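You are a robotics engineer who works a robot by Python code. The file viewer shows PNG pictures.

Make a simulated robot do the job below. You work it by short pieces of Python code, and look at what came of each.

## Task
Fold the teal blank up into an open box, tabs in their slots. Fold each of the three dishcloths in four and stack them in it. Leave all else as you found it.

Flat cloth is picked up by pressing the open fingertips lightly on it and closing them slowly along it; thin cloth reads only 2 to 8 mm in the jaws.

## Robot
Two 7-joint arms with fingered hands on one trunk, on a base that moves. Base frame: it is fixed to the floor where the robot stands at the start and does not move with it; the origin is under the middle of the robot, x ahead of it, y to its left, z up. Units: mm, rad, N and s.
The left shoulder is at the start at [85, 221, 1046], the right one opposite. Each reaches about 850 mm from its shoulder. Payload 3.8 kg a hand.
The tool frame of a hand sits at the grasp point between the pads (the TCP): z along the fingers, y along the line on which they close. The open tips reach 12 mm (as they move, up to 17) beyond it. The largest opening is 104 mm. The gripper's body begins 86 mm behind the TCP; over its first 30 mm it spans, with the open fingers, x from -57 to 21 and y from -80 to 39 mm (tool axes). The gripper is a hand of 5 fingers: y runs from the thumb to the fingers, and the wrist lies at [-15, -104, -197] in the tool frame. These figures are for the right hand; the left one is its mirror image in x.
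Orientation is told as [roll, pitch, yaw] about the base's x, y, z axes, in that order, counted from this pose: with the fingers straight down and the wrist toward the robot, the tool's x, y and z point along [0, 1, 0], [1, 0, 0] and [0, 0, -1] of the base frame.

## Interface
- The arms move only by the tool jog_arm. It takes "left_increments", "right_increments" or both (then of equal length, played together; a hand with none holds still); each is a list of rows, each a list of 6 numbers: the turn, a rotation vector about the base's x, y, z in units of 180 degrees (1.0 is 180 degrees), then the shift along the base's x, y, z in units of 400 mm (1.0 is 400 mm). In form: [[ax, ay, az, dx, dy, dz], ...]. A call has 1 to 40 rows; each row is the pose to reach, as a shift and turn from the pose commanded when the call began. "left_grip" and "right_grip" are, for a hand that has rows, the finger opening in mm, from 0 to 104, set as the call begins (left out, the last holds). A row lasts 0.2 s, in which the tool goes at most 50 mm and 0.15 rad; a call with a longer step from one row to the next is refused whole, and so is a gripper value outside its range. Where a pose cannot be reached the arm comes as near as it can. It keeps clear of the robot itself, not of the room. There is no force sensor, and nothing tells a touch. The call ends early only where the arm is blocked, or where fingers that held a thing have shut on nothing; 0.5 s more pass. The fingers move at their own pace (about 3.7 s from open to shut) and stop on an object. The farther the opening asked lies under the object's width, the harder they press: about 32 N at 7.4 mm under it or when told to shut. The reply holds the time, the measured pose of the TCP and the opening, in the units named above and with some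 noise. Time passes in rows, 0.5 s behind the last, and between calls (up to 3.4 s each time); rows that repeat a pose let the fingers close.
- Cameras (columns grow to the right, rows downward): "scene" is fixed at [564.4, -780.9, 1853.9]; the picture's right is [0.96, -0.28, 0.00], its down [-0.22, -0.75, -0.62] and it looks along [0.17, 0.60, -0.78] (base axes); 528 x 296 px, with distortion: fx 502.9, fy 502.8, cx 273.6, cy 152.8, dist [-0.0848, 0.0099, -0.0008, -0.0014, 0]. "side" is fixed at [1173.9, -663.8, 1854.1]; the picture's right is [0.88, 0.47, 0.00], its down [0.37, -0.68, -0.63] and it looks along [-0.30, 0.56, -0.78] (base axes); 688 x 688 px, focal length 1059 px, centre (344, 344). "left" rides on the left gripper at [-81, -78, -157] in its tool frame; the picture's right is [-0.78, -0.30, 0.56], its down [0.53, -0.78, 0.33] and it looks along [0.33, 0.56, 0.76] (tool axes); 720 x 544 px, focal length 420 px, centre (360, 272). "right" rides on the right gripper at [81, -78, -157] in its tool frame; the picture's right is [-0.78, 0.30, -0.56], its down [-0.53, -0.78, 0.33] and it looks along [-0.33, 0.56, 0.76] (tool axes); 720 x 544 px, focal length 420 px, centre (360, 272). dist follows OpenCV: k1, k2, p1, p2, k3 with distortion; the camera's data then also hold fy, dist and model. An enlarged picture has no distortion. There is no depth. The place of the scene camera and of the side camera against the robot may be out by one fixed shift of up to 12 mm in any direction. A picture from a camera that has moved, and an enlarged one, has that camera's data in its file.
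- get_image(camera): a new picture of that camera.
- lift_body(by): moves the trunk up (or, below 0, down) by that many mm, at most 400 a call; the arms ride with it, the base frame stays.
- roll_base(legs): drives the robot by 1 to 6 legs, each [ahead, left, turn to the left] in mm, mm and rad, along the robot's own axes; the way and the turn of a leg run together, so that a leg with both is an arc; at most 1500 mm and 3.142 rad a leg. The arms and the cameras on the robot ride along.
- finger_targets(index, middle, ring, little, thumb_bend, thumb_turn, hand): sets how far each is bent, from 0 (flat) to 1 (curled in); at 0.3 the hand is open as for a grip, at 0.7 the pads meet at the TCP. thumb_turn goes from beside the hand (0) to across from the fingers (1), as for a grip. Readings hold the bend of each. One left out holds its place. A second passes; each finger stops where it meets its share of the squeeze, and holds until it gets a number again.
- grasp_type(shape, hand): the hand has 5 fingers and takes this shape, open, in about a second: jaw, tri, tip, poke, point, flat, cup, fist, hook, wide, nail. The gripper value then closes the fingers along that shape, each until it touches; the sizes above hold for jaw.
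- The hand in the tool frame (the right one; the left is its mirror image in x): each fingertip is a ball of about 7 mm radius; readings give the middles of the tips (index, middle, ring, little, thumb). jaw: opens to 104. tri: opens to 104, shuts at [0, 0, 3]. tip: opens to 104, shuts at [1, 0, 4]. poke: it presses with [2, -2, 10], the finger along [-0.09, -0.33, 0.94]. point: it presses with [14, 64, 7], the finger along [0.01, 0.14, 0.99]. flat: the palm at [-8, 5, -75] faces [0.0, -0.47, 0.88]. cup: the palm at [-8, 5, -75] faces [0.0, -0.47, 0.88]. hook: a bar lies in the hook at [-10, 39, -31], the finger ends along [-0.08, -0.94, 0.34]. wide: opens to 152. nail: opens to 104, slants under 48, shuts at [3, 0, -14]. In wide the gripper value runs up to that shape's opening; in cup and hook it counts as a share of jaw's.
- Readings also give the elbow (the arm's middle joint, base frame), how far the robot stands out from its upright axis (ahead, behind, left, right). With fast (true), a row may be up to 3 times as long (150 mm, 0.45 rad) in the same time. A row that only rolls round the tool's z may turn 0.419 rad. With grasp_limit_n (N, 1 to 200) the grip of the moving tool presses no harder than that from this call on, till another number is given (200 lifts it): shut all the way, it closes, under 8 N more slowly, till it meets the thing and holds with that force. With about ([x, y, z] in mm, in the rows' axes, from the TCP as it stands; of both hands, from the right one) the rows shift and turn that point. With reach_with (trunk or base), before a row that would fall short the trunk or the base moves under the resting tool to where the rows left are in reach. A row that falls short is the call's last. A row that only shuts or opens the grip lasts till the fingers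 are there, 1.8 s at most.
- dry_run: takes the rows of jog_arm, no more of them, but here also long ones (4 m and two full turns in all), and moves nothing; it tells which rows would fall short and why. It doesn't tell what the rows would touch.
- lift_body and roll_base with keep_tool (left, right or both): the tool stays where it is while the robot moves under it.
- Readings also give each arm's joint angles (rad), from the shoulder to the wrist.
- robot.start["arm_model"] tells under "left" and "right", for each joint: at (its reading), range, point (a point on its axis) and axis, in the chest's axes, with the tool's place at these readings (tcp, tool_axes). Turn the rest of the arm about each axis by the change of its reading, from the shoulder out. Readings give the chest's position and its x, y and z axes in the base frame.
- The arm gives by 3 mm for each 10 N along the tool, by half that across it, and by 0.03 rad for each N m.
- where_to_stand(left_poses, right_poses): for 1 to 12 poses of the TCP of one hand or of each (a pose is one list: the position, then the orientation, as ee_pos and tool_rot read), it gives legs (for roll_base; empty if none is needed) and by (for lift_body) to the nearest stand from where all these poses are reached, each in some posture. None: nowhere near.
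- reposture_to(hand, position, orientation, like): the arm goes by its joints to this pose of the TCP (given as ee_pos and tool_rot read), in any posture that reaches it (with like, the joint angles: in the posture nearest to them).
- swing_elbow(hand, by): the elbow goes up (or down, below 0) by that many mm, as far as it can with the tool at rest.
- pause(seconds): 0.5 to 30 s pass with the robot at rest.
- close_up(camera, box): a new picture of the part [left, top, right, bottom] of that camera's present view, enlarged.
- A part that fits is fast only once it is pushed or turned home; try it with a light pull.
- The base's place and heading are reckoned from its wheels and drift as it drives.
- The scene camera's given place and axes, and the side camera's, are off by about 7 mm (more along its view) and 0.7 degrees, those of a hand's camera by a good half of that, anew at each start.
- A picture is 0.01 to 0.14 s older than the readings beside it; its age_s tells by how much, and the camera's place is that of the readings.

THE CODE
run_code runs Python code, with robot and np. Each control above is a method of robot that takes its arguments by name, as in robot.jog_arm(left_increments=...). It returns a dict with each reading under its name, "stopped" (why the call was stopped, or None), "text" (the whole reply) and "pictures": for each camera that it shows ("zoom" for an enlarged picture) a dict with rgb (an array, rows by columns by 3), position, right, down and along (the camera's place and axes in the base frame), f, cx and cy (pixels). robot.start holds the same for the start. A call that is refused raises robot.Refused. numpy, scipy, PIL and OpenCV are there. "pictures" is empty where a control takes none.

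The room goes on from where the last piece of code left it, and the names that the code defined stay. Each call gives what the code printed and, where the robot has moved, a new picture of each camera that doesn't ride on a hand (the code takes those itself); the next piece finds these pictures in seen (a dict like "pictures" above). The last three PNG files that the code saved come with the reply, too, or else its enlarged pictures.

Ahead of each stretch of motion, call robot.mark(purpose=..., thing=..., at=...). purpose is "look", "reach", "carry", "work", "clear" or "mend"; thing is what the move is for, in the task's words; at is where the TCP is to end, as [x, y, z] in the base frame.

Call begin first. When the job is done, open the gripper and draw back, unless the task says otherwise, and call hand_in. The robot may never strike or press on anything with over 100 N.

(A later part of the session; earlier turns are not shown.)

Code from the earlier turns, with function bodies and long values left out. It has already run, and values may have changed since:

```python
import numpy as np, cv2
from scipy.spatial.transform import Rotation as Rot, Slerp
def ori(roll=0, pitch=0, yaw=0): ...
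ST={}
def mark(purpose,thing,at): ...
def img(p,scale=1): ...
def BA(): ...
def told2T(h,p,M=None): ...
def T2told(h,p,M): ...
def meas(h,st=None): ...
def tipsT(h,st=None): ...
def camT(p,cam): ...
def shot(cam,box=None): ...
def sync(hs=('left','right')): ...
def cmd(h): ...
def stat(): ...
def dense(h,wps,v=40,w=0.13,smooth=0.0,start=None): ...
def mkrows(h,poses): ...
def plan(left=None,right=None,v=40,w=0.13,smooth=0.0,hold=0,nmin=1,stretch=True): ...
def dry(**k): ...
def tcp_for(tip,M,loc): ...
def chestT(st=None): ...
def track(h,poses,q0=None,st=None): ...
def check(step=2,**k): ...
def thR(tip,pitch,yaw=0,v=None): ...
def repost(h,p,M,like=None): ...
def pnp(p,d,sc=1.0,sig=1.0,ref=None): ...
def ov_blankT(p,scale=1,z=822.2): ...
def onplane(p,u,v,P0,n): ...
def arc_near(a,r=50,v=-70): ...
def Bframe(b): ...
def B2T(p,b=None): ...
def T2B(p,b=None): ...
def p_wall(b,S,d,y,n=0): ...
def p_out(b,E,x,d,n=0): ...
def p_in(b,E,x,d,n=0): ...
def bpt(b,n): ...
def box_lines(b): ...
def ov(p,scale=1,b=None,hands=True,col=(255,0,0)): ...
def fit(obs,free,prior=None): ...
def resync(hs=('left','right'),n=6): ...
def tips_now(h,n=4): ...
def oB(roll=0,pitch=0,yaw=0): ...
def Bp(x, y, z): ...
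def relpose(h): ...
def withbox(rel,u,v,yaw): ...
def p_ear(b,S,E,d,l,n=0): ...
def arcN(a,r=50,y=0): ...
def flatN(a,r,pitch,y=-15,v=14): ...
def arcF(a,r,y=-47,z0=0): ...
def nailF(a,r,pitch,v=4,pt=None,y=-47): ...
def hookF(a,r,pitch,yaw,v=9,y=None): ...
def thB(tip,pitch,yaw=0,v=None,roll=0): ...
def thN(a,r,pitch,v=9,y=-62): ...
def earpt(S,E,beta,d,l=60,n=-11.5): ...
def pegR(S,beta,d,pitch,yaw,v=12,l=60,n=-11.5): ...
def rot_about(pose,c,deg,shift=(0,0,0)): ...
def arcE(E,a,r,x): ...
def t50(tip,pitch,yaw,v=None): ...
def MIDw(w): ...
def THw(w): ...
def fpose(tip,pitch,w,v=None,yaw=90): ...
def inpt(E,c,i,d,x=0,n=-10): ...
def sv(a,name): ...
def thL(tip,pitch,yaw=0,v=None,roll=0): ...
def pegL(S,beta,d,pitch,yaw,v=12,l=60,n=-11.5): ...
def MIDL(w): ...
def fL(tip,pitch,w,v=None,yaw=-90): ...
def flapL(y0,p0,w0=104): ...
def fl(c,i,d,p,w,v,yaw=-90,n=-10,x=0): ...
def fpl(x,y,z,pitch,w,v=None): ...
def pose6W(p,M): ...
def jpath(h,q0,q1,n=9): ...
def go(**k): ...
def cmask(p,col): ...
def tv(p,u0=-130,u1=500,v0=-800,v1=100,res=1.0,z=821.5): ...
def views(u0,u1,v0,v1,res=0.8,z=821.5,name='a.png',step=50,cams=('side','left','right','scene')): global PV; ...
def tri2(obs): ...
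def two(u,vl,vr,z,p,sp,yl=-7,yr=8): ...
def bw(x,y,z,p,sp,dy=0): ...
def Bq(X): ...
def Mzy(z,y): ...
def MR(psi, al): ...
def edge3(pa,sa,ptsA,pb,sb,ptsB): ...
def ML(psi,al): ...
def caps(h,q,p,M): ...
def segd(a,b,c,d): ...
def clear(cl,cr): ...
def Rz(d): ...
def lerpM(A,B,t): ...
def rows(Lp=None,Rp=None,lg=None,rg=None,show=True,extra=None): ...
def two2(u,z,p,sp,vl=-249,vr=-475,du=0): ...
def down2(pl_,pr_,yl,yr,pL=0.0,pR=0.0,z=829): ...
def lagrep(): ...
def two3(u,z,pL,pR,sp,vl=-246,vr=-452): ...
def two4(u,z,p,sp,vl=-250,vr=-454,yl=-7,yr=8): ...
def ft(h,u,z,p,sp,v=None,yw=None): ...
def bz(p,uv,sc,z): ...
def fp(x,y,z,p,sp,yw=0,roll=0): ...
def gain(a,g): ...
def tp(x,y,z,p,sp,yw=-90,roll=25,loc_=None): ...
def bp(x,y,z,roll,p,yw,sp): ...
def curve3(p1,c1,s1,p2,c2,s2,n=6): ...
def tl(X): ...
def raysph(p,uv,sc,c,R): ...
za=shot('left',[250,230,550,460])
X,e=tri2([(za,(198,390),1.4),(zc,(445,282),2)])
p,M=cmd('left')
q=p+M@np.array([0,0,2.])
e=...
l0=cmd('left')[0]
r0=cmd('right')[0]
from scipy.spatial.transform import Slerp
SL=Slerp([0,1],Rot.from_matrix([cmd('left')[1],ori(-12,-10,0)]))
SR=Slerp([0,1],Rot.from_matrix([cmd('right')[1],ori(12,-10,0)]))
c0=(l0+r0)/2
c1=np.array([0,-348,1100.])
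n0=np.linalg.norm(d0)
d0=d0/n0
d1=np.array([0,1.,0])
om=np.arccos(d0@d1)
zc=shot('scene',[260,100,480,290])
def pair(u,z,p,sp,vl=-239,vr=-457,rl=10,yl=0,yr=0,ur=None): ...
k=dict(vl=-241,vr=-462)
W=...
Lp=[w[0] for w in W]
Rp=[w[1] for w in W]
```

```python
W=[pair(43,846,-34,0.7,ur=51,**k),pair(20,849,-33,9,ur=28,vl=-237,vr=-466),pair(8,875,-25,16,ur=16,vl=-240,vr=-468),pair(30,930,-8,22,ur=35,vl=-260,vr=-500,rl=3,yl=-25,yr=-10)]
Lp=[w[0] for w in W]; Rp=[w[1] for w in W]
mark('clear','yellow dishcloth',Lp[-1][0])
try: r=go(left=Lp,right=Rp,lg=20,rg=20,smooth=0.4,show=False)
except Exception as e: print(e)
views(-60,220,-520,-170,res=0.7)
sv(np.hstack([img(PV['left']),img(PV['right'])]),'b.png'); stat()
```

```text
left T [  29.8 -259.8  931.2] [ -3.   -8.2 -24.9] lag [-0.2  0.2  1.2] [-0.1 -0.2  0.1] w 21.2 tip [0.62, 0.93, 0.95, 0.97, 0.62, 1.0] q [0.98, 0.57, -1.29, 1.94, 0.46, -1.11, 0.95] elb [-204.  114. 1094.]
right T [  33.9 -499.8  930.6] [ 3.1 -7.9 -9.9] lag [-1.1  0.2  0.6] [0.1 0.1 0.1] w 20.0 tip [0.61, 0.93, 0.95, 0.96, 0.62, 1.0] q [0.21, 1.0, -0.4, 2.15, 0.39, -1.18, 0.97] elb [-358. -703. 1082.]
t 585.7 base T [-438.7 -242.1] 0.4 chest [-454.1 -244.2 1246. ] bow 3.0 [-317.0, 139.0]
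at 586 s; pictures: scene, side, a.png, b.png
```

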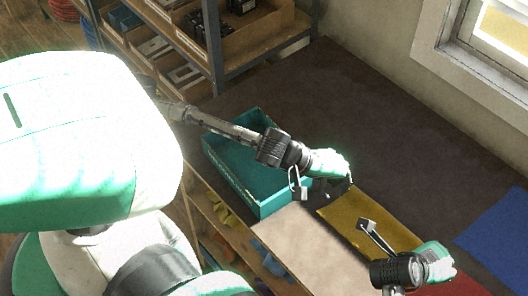

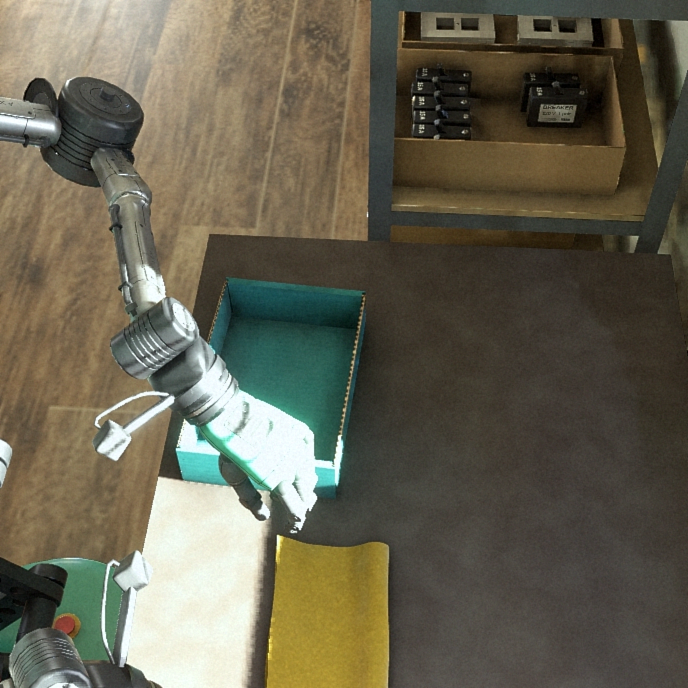

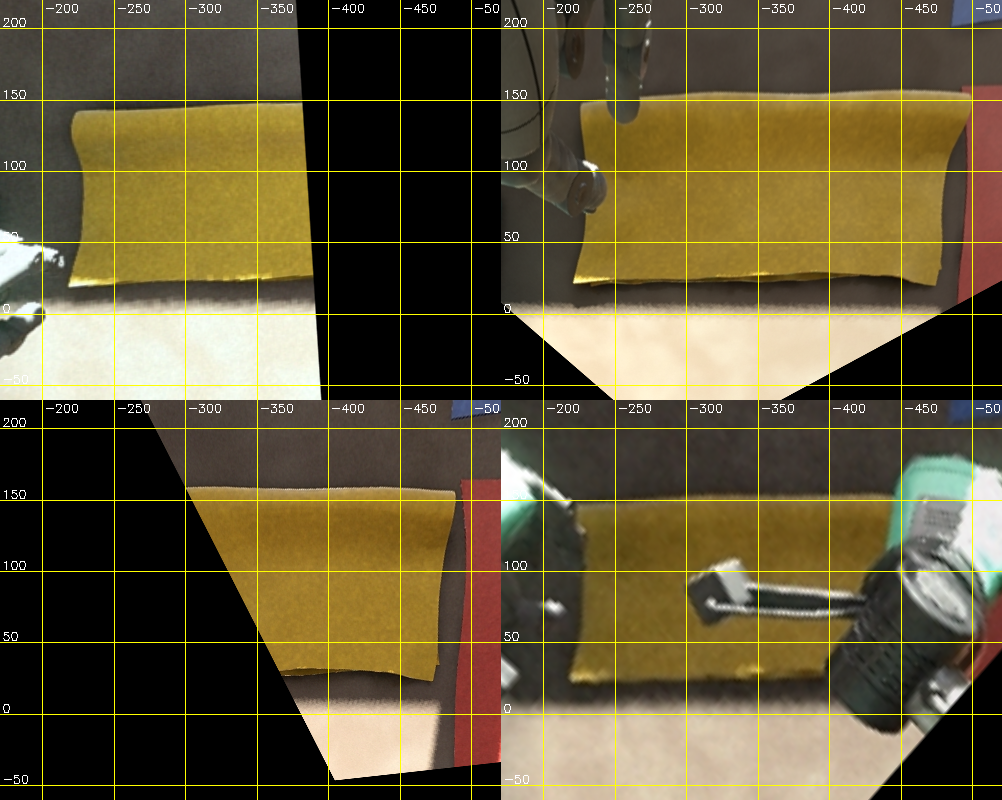

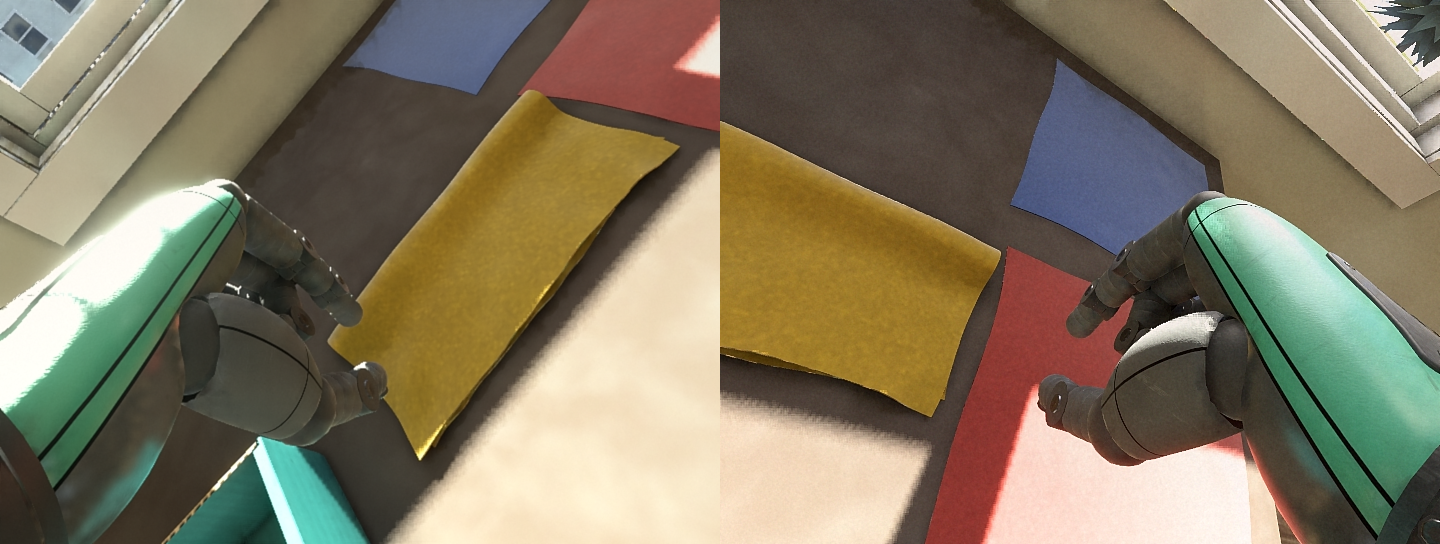

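```python
Mc=ori(0,1.0,-88.5)
path=[([65,-320,905],ori(0,-2,-68),20),([83,-351,865],Mc,14),([83,-351,838],Mc,7),([83,-351,828.5],Mc,3)]
Rp=[([35,-530,925],ori(0,0,-10),3)]
mark('reach','yellow dishcloth',path[-1][0])
r=go(left=path,right=Rp,lg=58,smooth=0.5,show=False); lagrep(); print(ST['left_width'],np.round(ST['left_fingertips'],1)[[0,4]],tipsT('left')[[0,4]].round(1))
sv(img(shot('left'),1.2),'a.png')
```

```text
left lag z 4.0 tool rot [-0.4  0.2  0.2] tips z [827.8 879.7 829.5]
right lag z 1.2 tool rot [-0.2  0.3 -0.2] tips z [922.5 974.  923.1]
55.0 [[  0.2  35.2   4.3]
 [ -0.5 -36.6   3.4]] [[  84.1 -386.9  827.8]
 [  81.8 -315.2  829.5]]
at 590 s; pictures: scene, side, a.png
```

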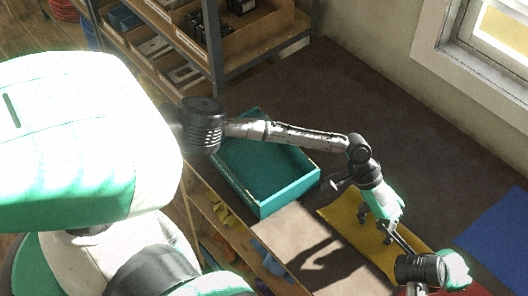

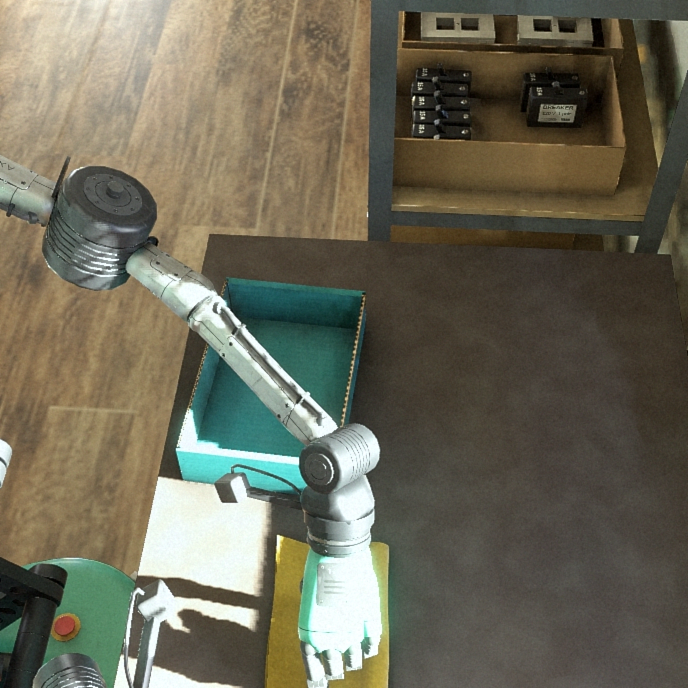

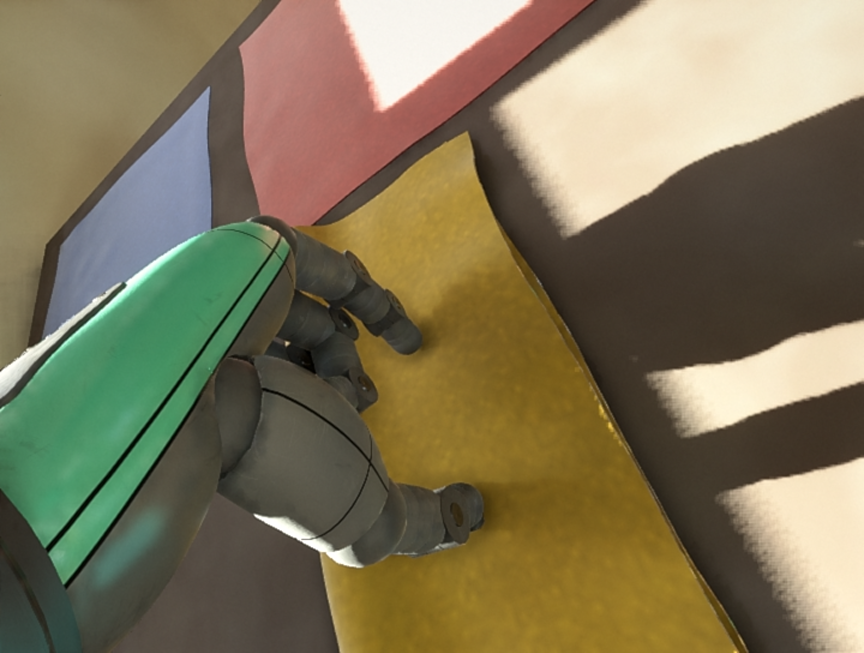

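```python
mark('work','yellow dishcloth',cmd('left')[0])
P0=cmd('left')
try: r=rows(Lp=[P0]*3,lg=0,show=False)
except Exception as e: print(e)
lagrep(); print(ST['left_bend'],ST['left_width'],np.round(ST['left_fingertips'],1)[[0,4]])
views(-60,220,-520,-170,res=0.7)
sv(np.hstack([img(PV['left']),img(PV['right'])]),'b.png')
```

```text
left lag z 4.8 tool rot [-0.3  0.2  0.2] tips z [828.5 890.4 830.8]
right lag z 1.2 tool rot [-0.2  0.3 -0.2] tips z [922.5 974.  923.1]
[0.65, 1.0, 1.0, 1.0, 0.7, 1.0] 0.0 [[-1.3 11.2  4.7]
 [-0.3 -4.   2.5]]
at 594 s; pictures: scene, side, a.png, b.png
```

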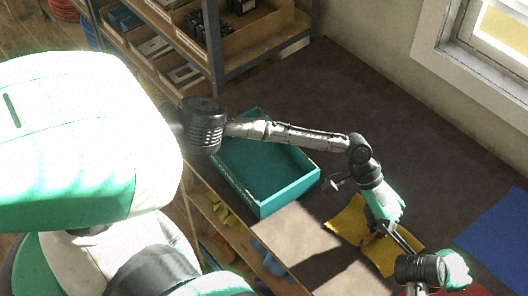

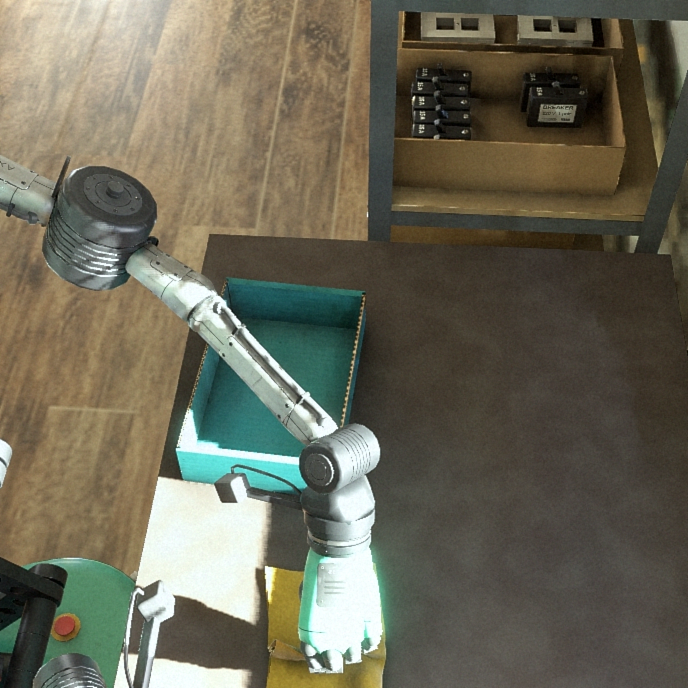

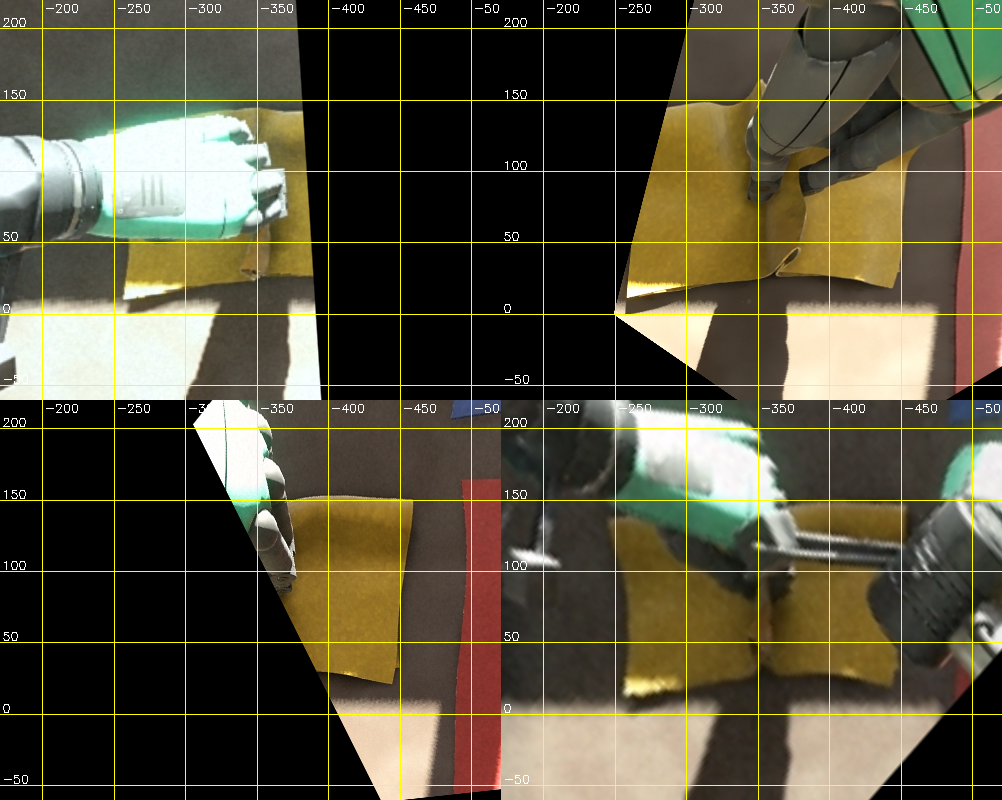

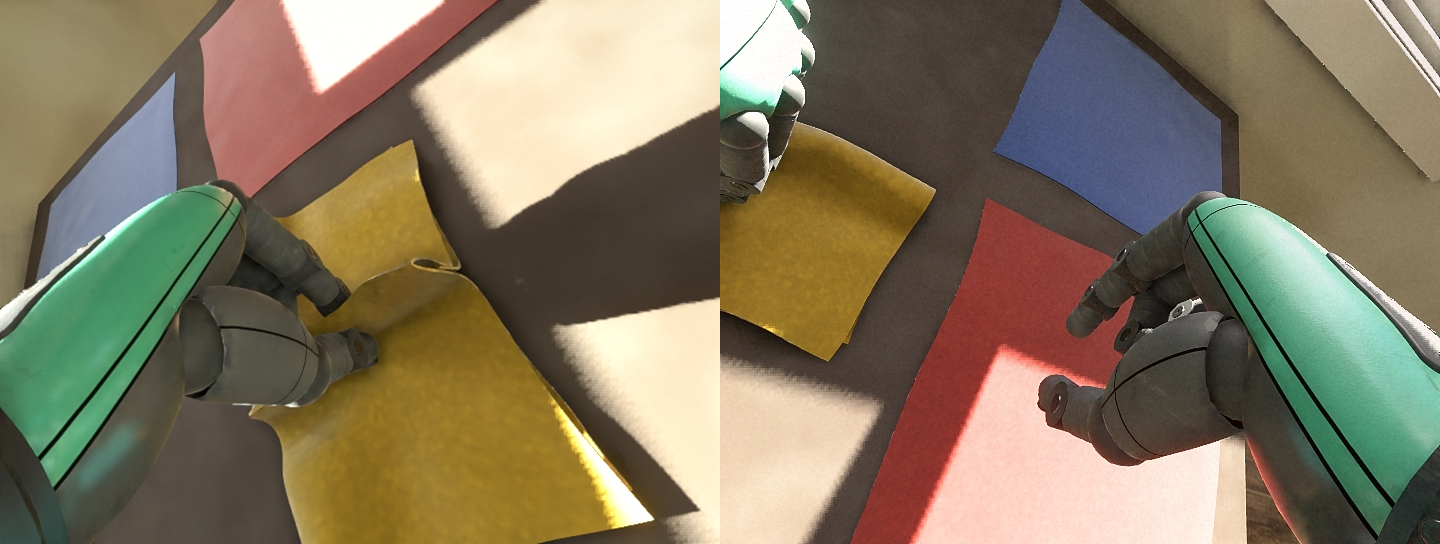

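```python
q=bw(0,-190,1022,-6,18)
mark('carry','yellow dishcloth',q[0])
r=go(left=[([83,-351,850],Mc,8),([83,-351,920],Mc,14),([73,-338,985],ori(0,0,-89.5),16),([42,-285,1022],ori(0,-3,-92),18),q],smooth=0.8,show=False)
pl=shot('left'); ps=shot('scene',[260,120,380,240]); pd=shot('side',[150,400,350,600])
sv(img(pl,1.3),'a.png'); sv(img(ps,1.7),'b.png'); sv(img(pd,1.2),'c.png')
```

```text
at 599 s; pictures: scene, side, a.png, b.png, c.png
```

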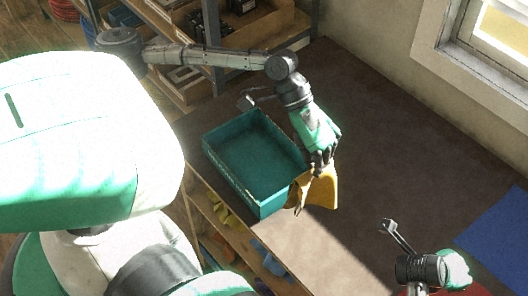

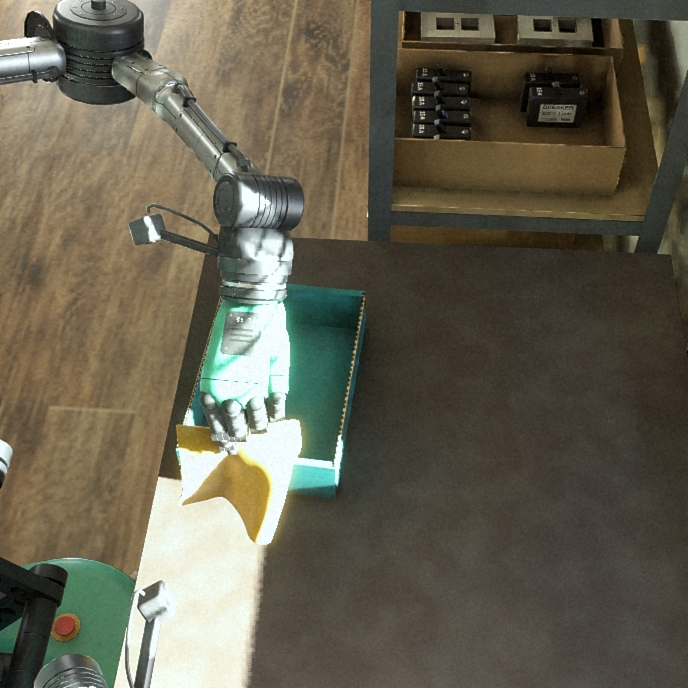

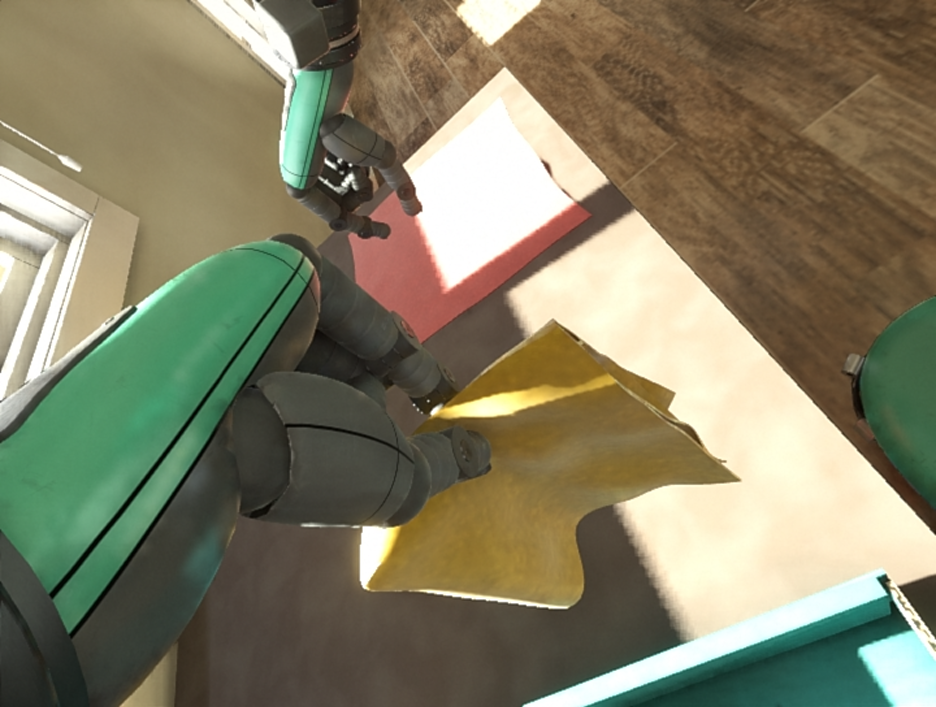

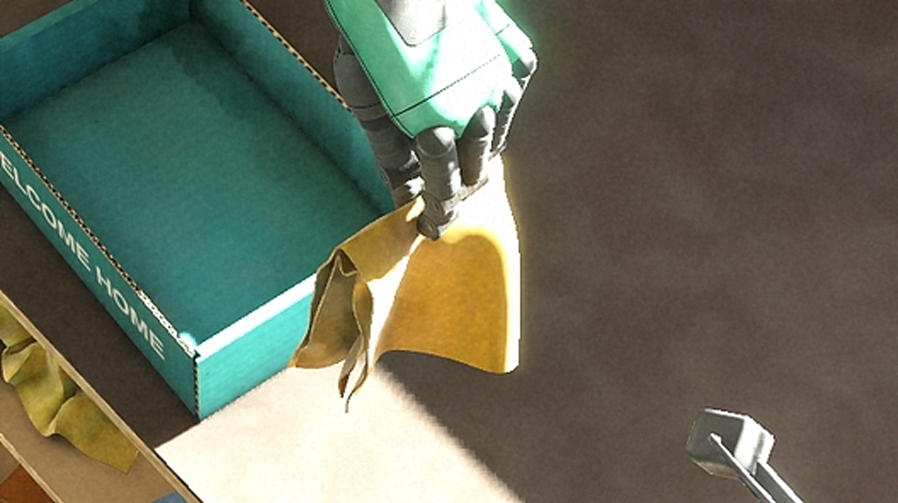

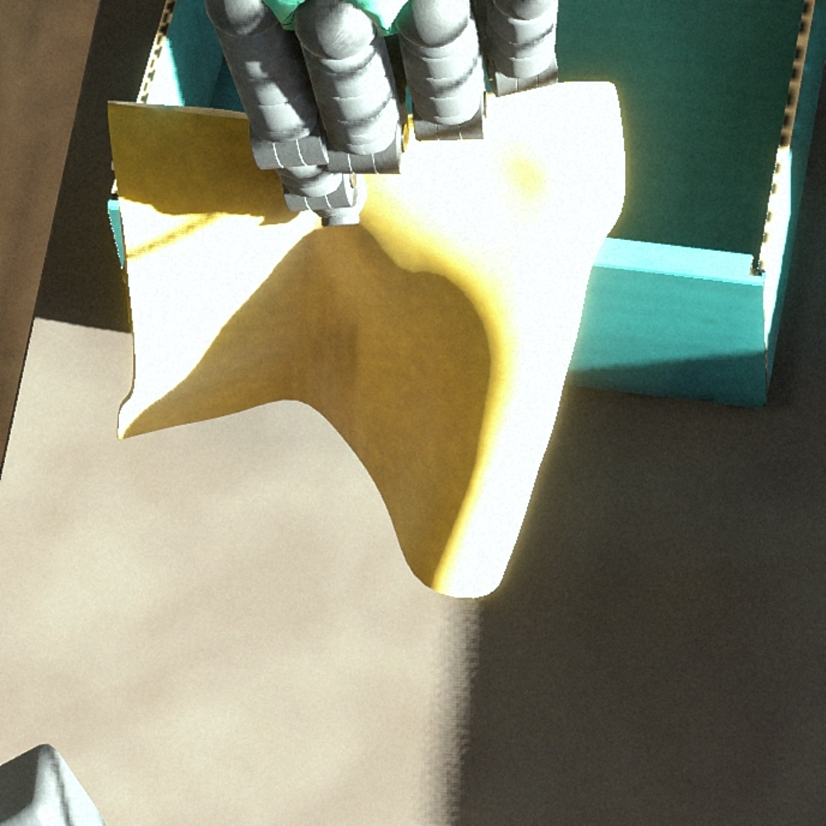

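```python
gp=tipsT('left')[[0,4]].mean(0); print(T2B(gp).round())
for R_ in (105,118): print([T2B(x).round() for x in raysph(pl,(578,600),1.3,gp,R_)])
print('lower corners',T2B(tri2([(pl,(738,481),1.3),(ps,(292,367),1.7)])[0]).round())
print('upper corners',T2B(tri2([(pd,(120,437),1.2),(ps,(346,410),1.7)])[0]).round())
print('upper tube',T2B(tri2([(pd,(465,598),1.2),(ps,(510,372),1.7)])[0]).round())
print('ridge near',T2B(tri2([(pd,(108,101),1.2),(pl,(553,320),1.3)])[0]).round(),'ridge far',T2B(tri2([(pd,(615,83),1.2),(pl,(362,585),1.3)])[0]).round())
```

```text
[  -1. -194.  197.]
[array([ -43., -115.,  251.]), array([  19., -152.,  103.])]
[array([ -49., -112.,  266.]), array([  24., -156.,   89.])]
lower corners [ -63. -173.   89.]
upper corners [ -59. -218.  103.]
upper tube [  30. -244.   88.]
ridge near [ -52. -198.  217.] ridge far [  58. -163.  195.]
at 599 s; pictures: none, as the robot has not moved
```

```python
path=[bw(0,-172,988,-10,14),bw(0,-125,976,-15,16),bw(0,-75,947,-18,15),bw(0,-35,907,-20,14),bw(0,0,874,-22,12),bw(0,26,854,-22,9)]
mark('carry','yellow dishcloth',path[-1][0])
r=go(left=path,smooth=0.7,show=False)
pl=shot('left'); zb=shot('side',[170,300,370,500]); zc=shot('scene',[215,115,325,210])
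sv(gain(img(pl,1.3),1.4),'a.png'); sv(gain(img(zb,1.3),1.5),'b.png'); sv(gain(img(zc,1.6),1.4),'c.png')
```

```text
at 603 s; pictures: scene, side, a.png, b.png, c.png
```

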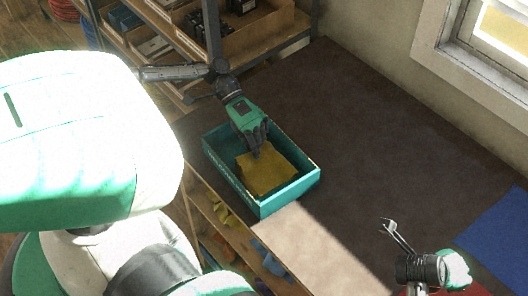

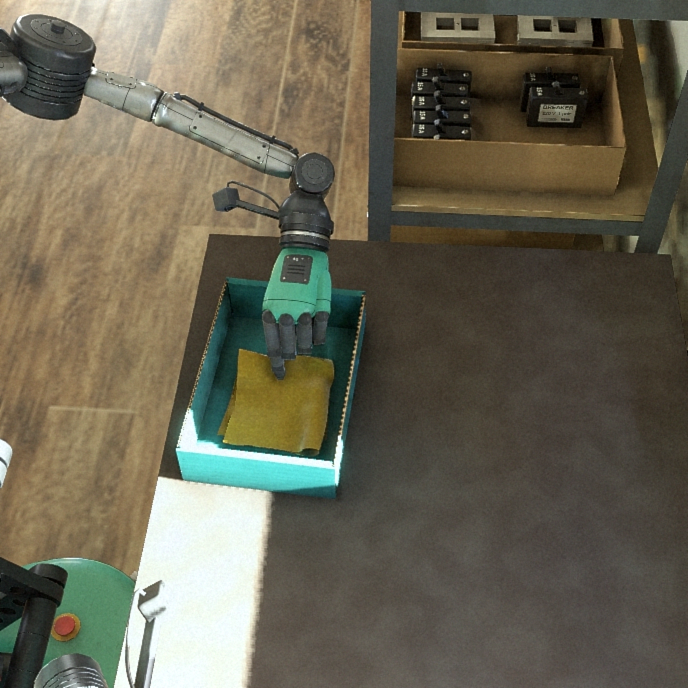

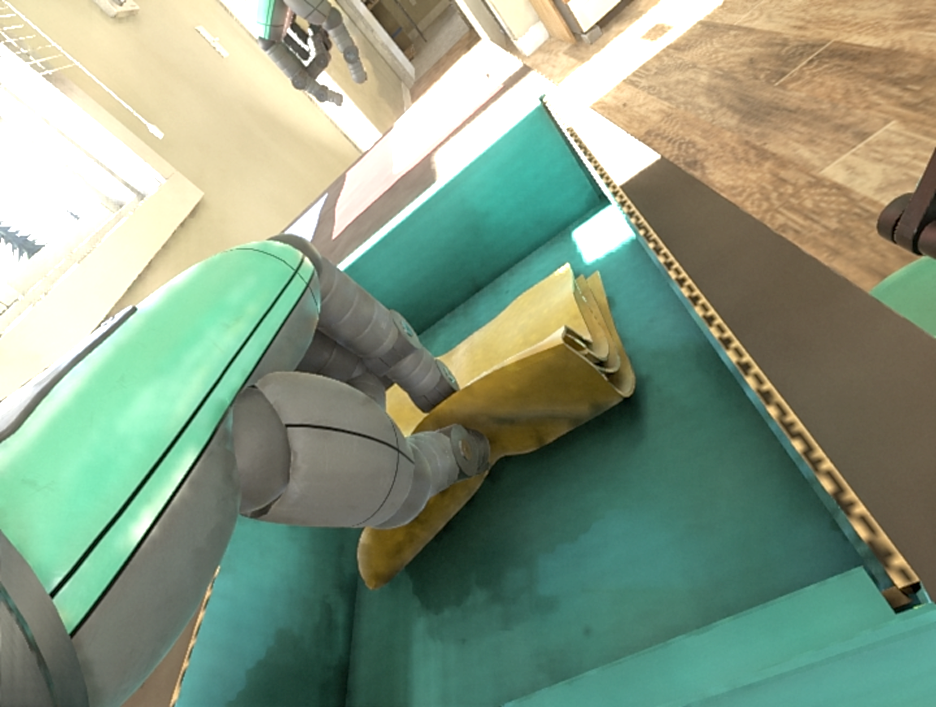

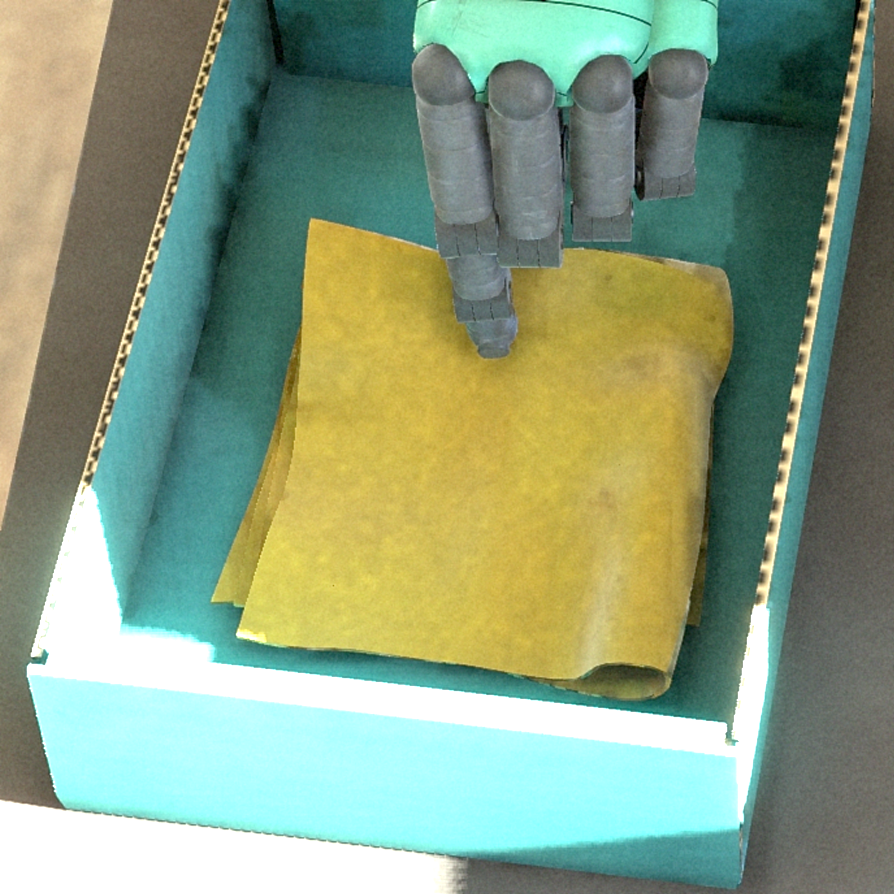

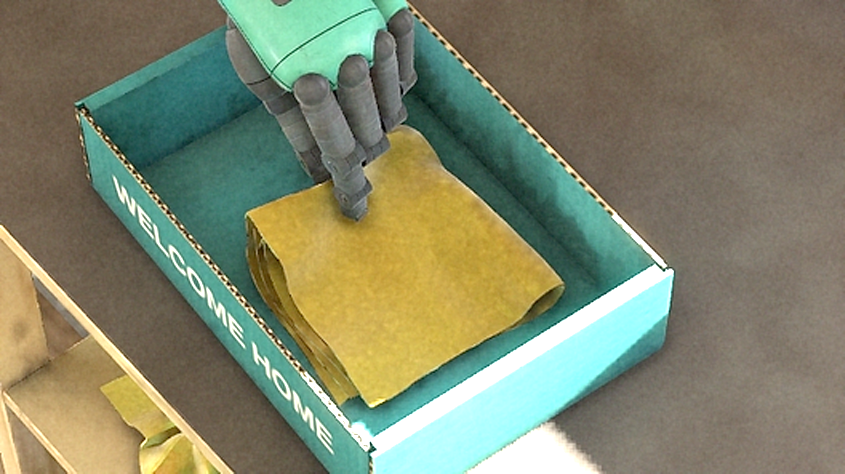

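```python
path=[bw(0,29,850,-20,1.2),bw(0,32,852,-17,1.5),bw(0,41,868,-12,7),bw(0,47,895,-8,14),bw(0,30,965,-4,25)]
mark('clear','yellow dishcloth',path[-1][0])
try: r=go(left=path,lg=34,smooth=0.5,show=False)
except Exception as e: print(e)
pl=shot('left'); zb=shot('side',[170,300,370,500]); zc=shot('scene',[215,115,325,210])
sv(gain(img(pl,1.3),1.4),'a.png'); sv(gain(img(zb,1.3),1.5),'b.png'); sv(gain(img(zc,1.6),1.4),'c.png')
```

```text
at 607 s; pictures: scene, side, a.png, b.png, c.png
```

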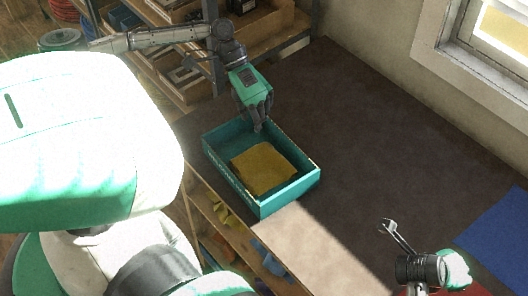

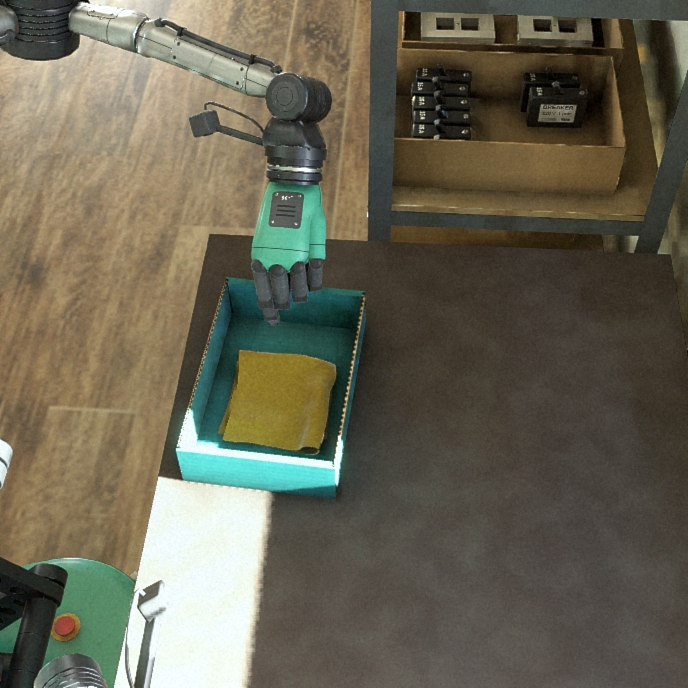

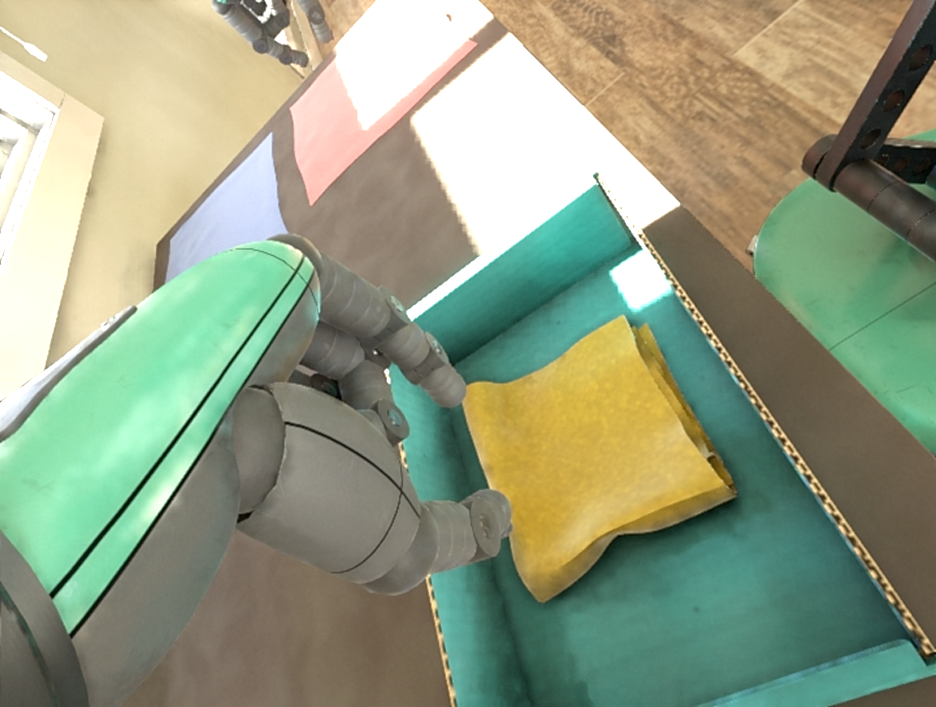

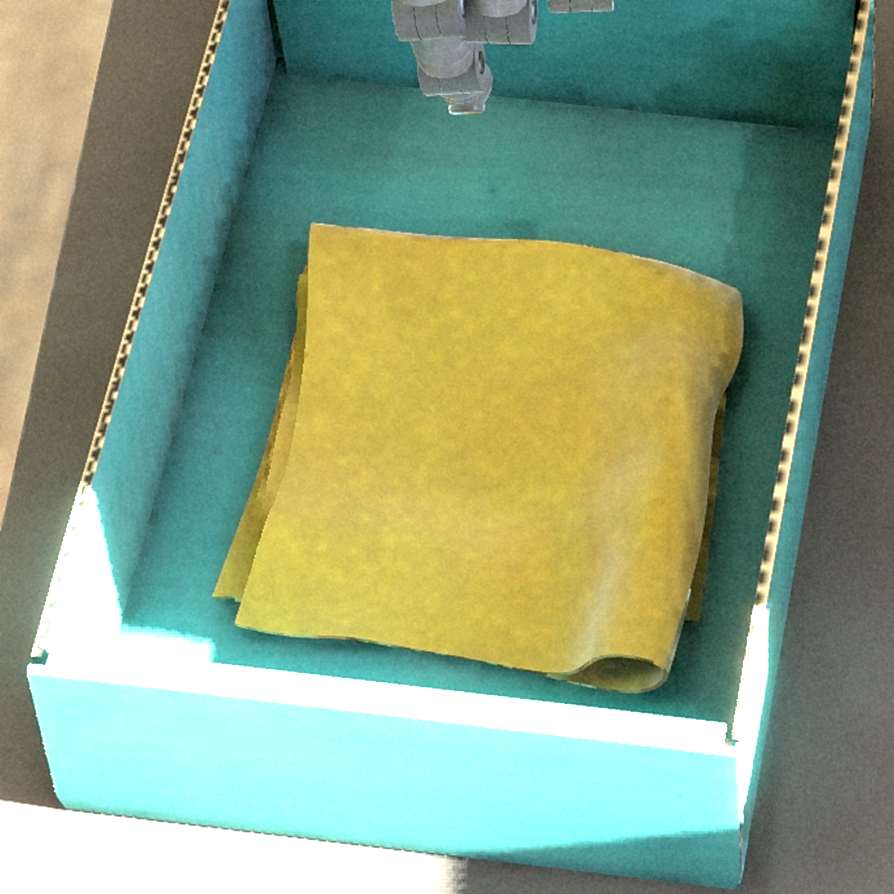

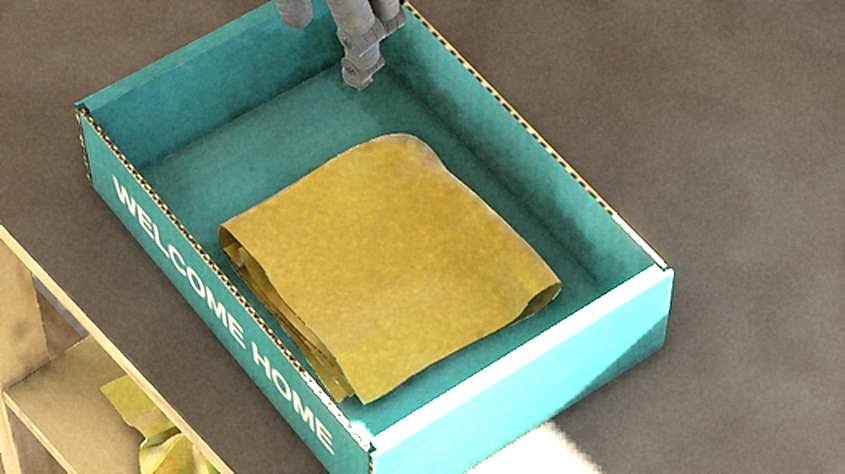

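```python
for n,a,b in [('top corner',(236,624),(365,405)),('low corner',(213,597),(343,404)),('ridge near',(311,224),(219,229)),('tube end',(660,685),(561,286))]:
    X,e=tri2([(zb,a,1.3),(zc,b,1.6)]); print(n,T2B(X).round(),e)
X,e=tri2([(zb,(742,292),1.3),(pl,(541,601),1.3)]); print('ridge far',T2B(X).round(),e)
views(-130,230,-790,-440,res=0.8,cams=('left','right','scene'))
zl=shot('left',[200,0,400,170]); sv(img(zl,1.4),'b.png')
```

```text
top corner [-56. -72.   6.] [0.2, 0.2]
low corner [-64. -64.   5.] [0.6, 0.6]
ridge near [-59.  50.  22.] [0.4, 0.4]
tube end [ 59. -81.  17.] [1.7, 1.7]
ridge far [58. 56.  2.] [1.3, 1.3]
at 607 s; pictures: a.png, b.png
```

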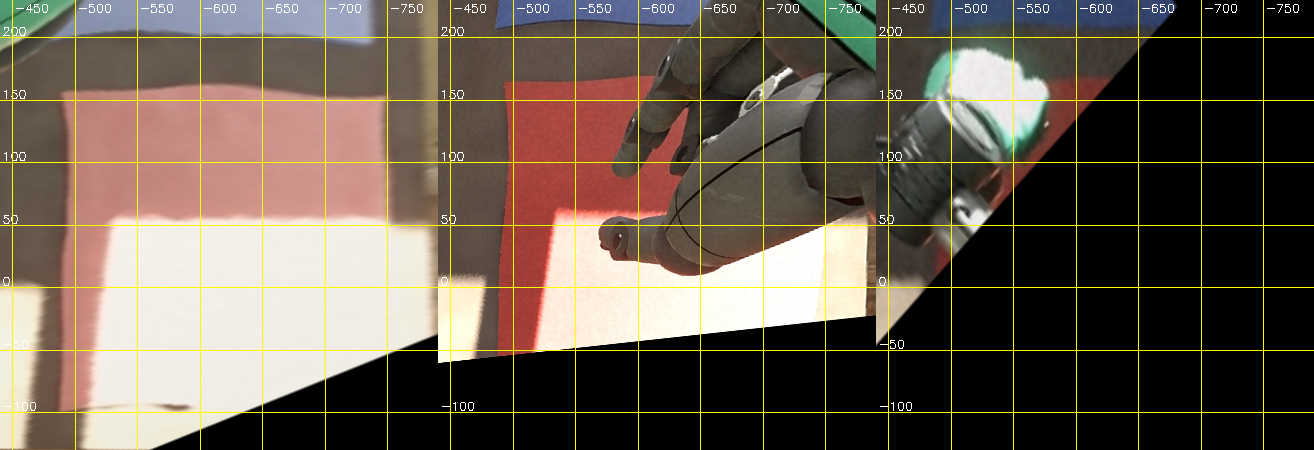

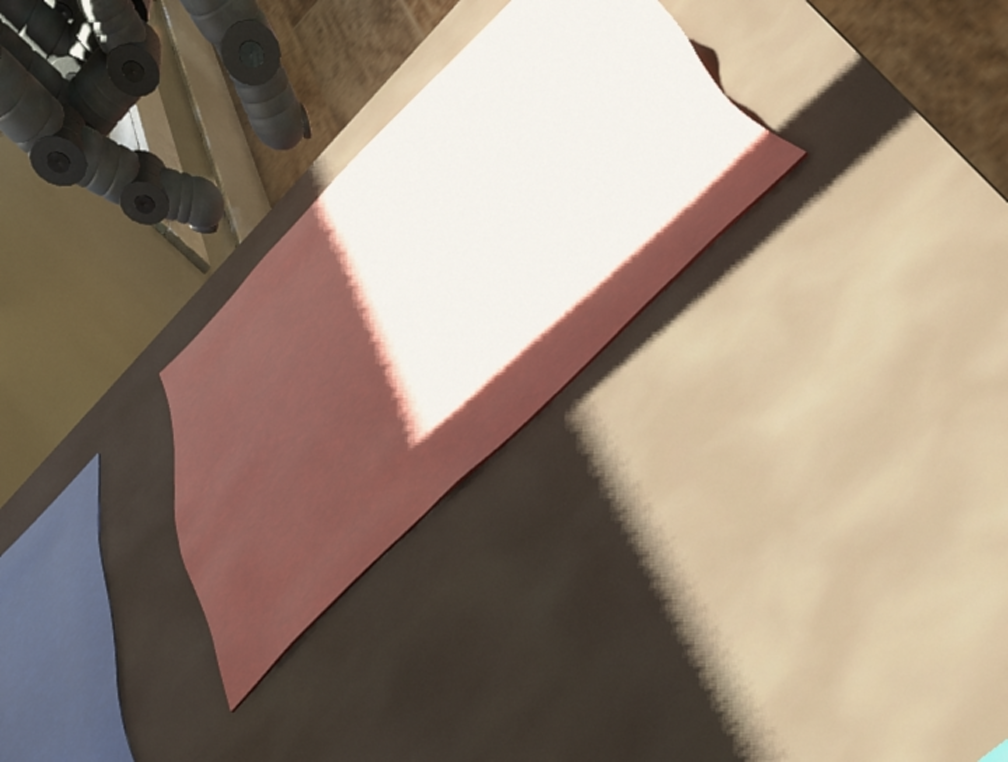

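```python
Md=ori(0,0.6,0)
path=[([36.5,-508,870],Md,16),([36.5,-505,838],Md,8),([36.5,-505,829],Md,3.5)]
mark('reach','red dishcloth',path[-1][0])
r=go(right=path,rg=80,smooth=0.4,show=False); lagrep(); print(ST['right_width'],np.round(ST['right_fingertips'],1)[[0,4]],tipsT('right')[[0,4]].round(1))
sv(img(shot('right'),1.2),'a.png')
```

```text
left lag z 0.8 tool rot [-0.1 -0.1 -0.2] tips z [ 963.6 1013.1  961. ]
right lag z 4.0 tool rot [-0.5 -0.  -0. ] tips z [828.9 880.9 830.4]
82.0 [[ -0.3  46.    4. ]
 [  0.2 -48.4   2.7]] [[  83.2 -504.8  828.9]
 [ -11.2 -504.4  830.4]]
at 610 s; pictures: scene, side, a.png
```

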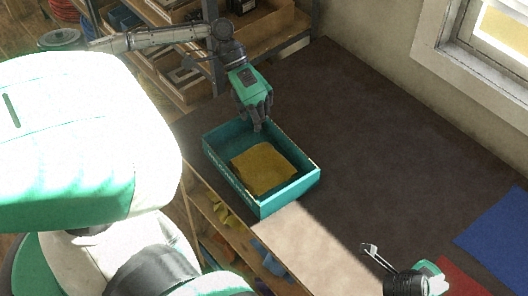

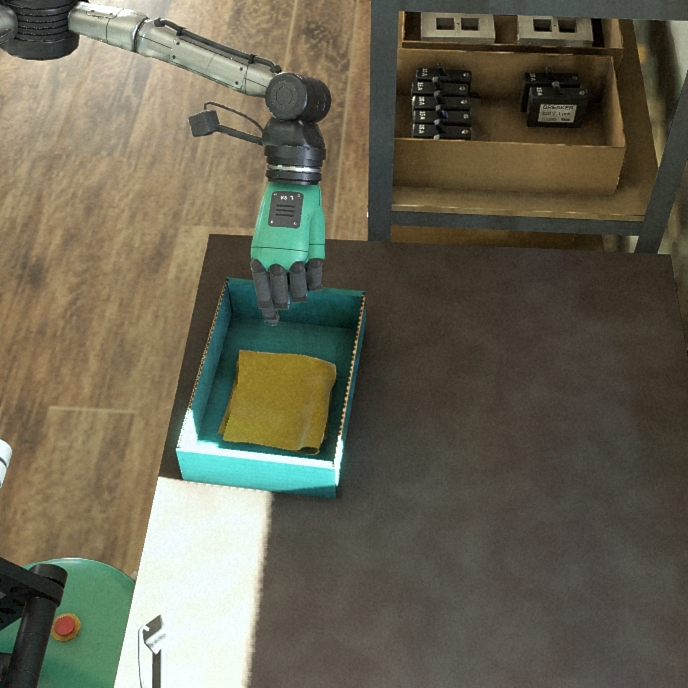

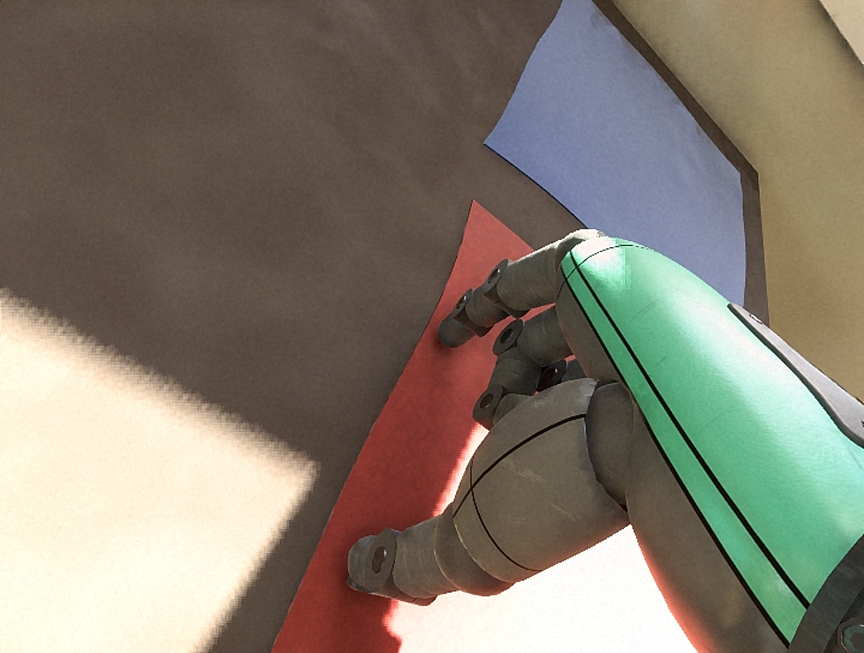

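```python
Md=ori(0,0.3,0)
path=[([36.5,-485,829],Md,8),([36.5,-260,828.5],Md,18),([36.5,-237,828.5],Md,9)]
mark('carry','red dishcloth',path[-1][0])
r=go(right=path,smooth=0.5,show=False); lagrep()
views(-130,230,-520,-170,res=0.8)
```

```text
left lag z 0.8 tool rot [-0.1 -0.1 -0.2] tips z [ 963.6 1013.1  961. ]
right lag z 3.8 tool rot [-0.3  0.2 -0.3] tips z [828.2 880.2 829.3]
at 614 s; pictures: scene, side, a.png
```

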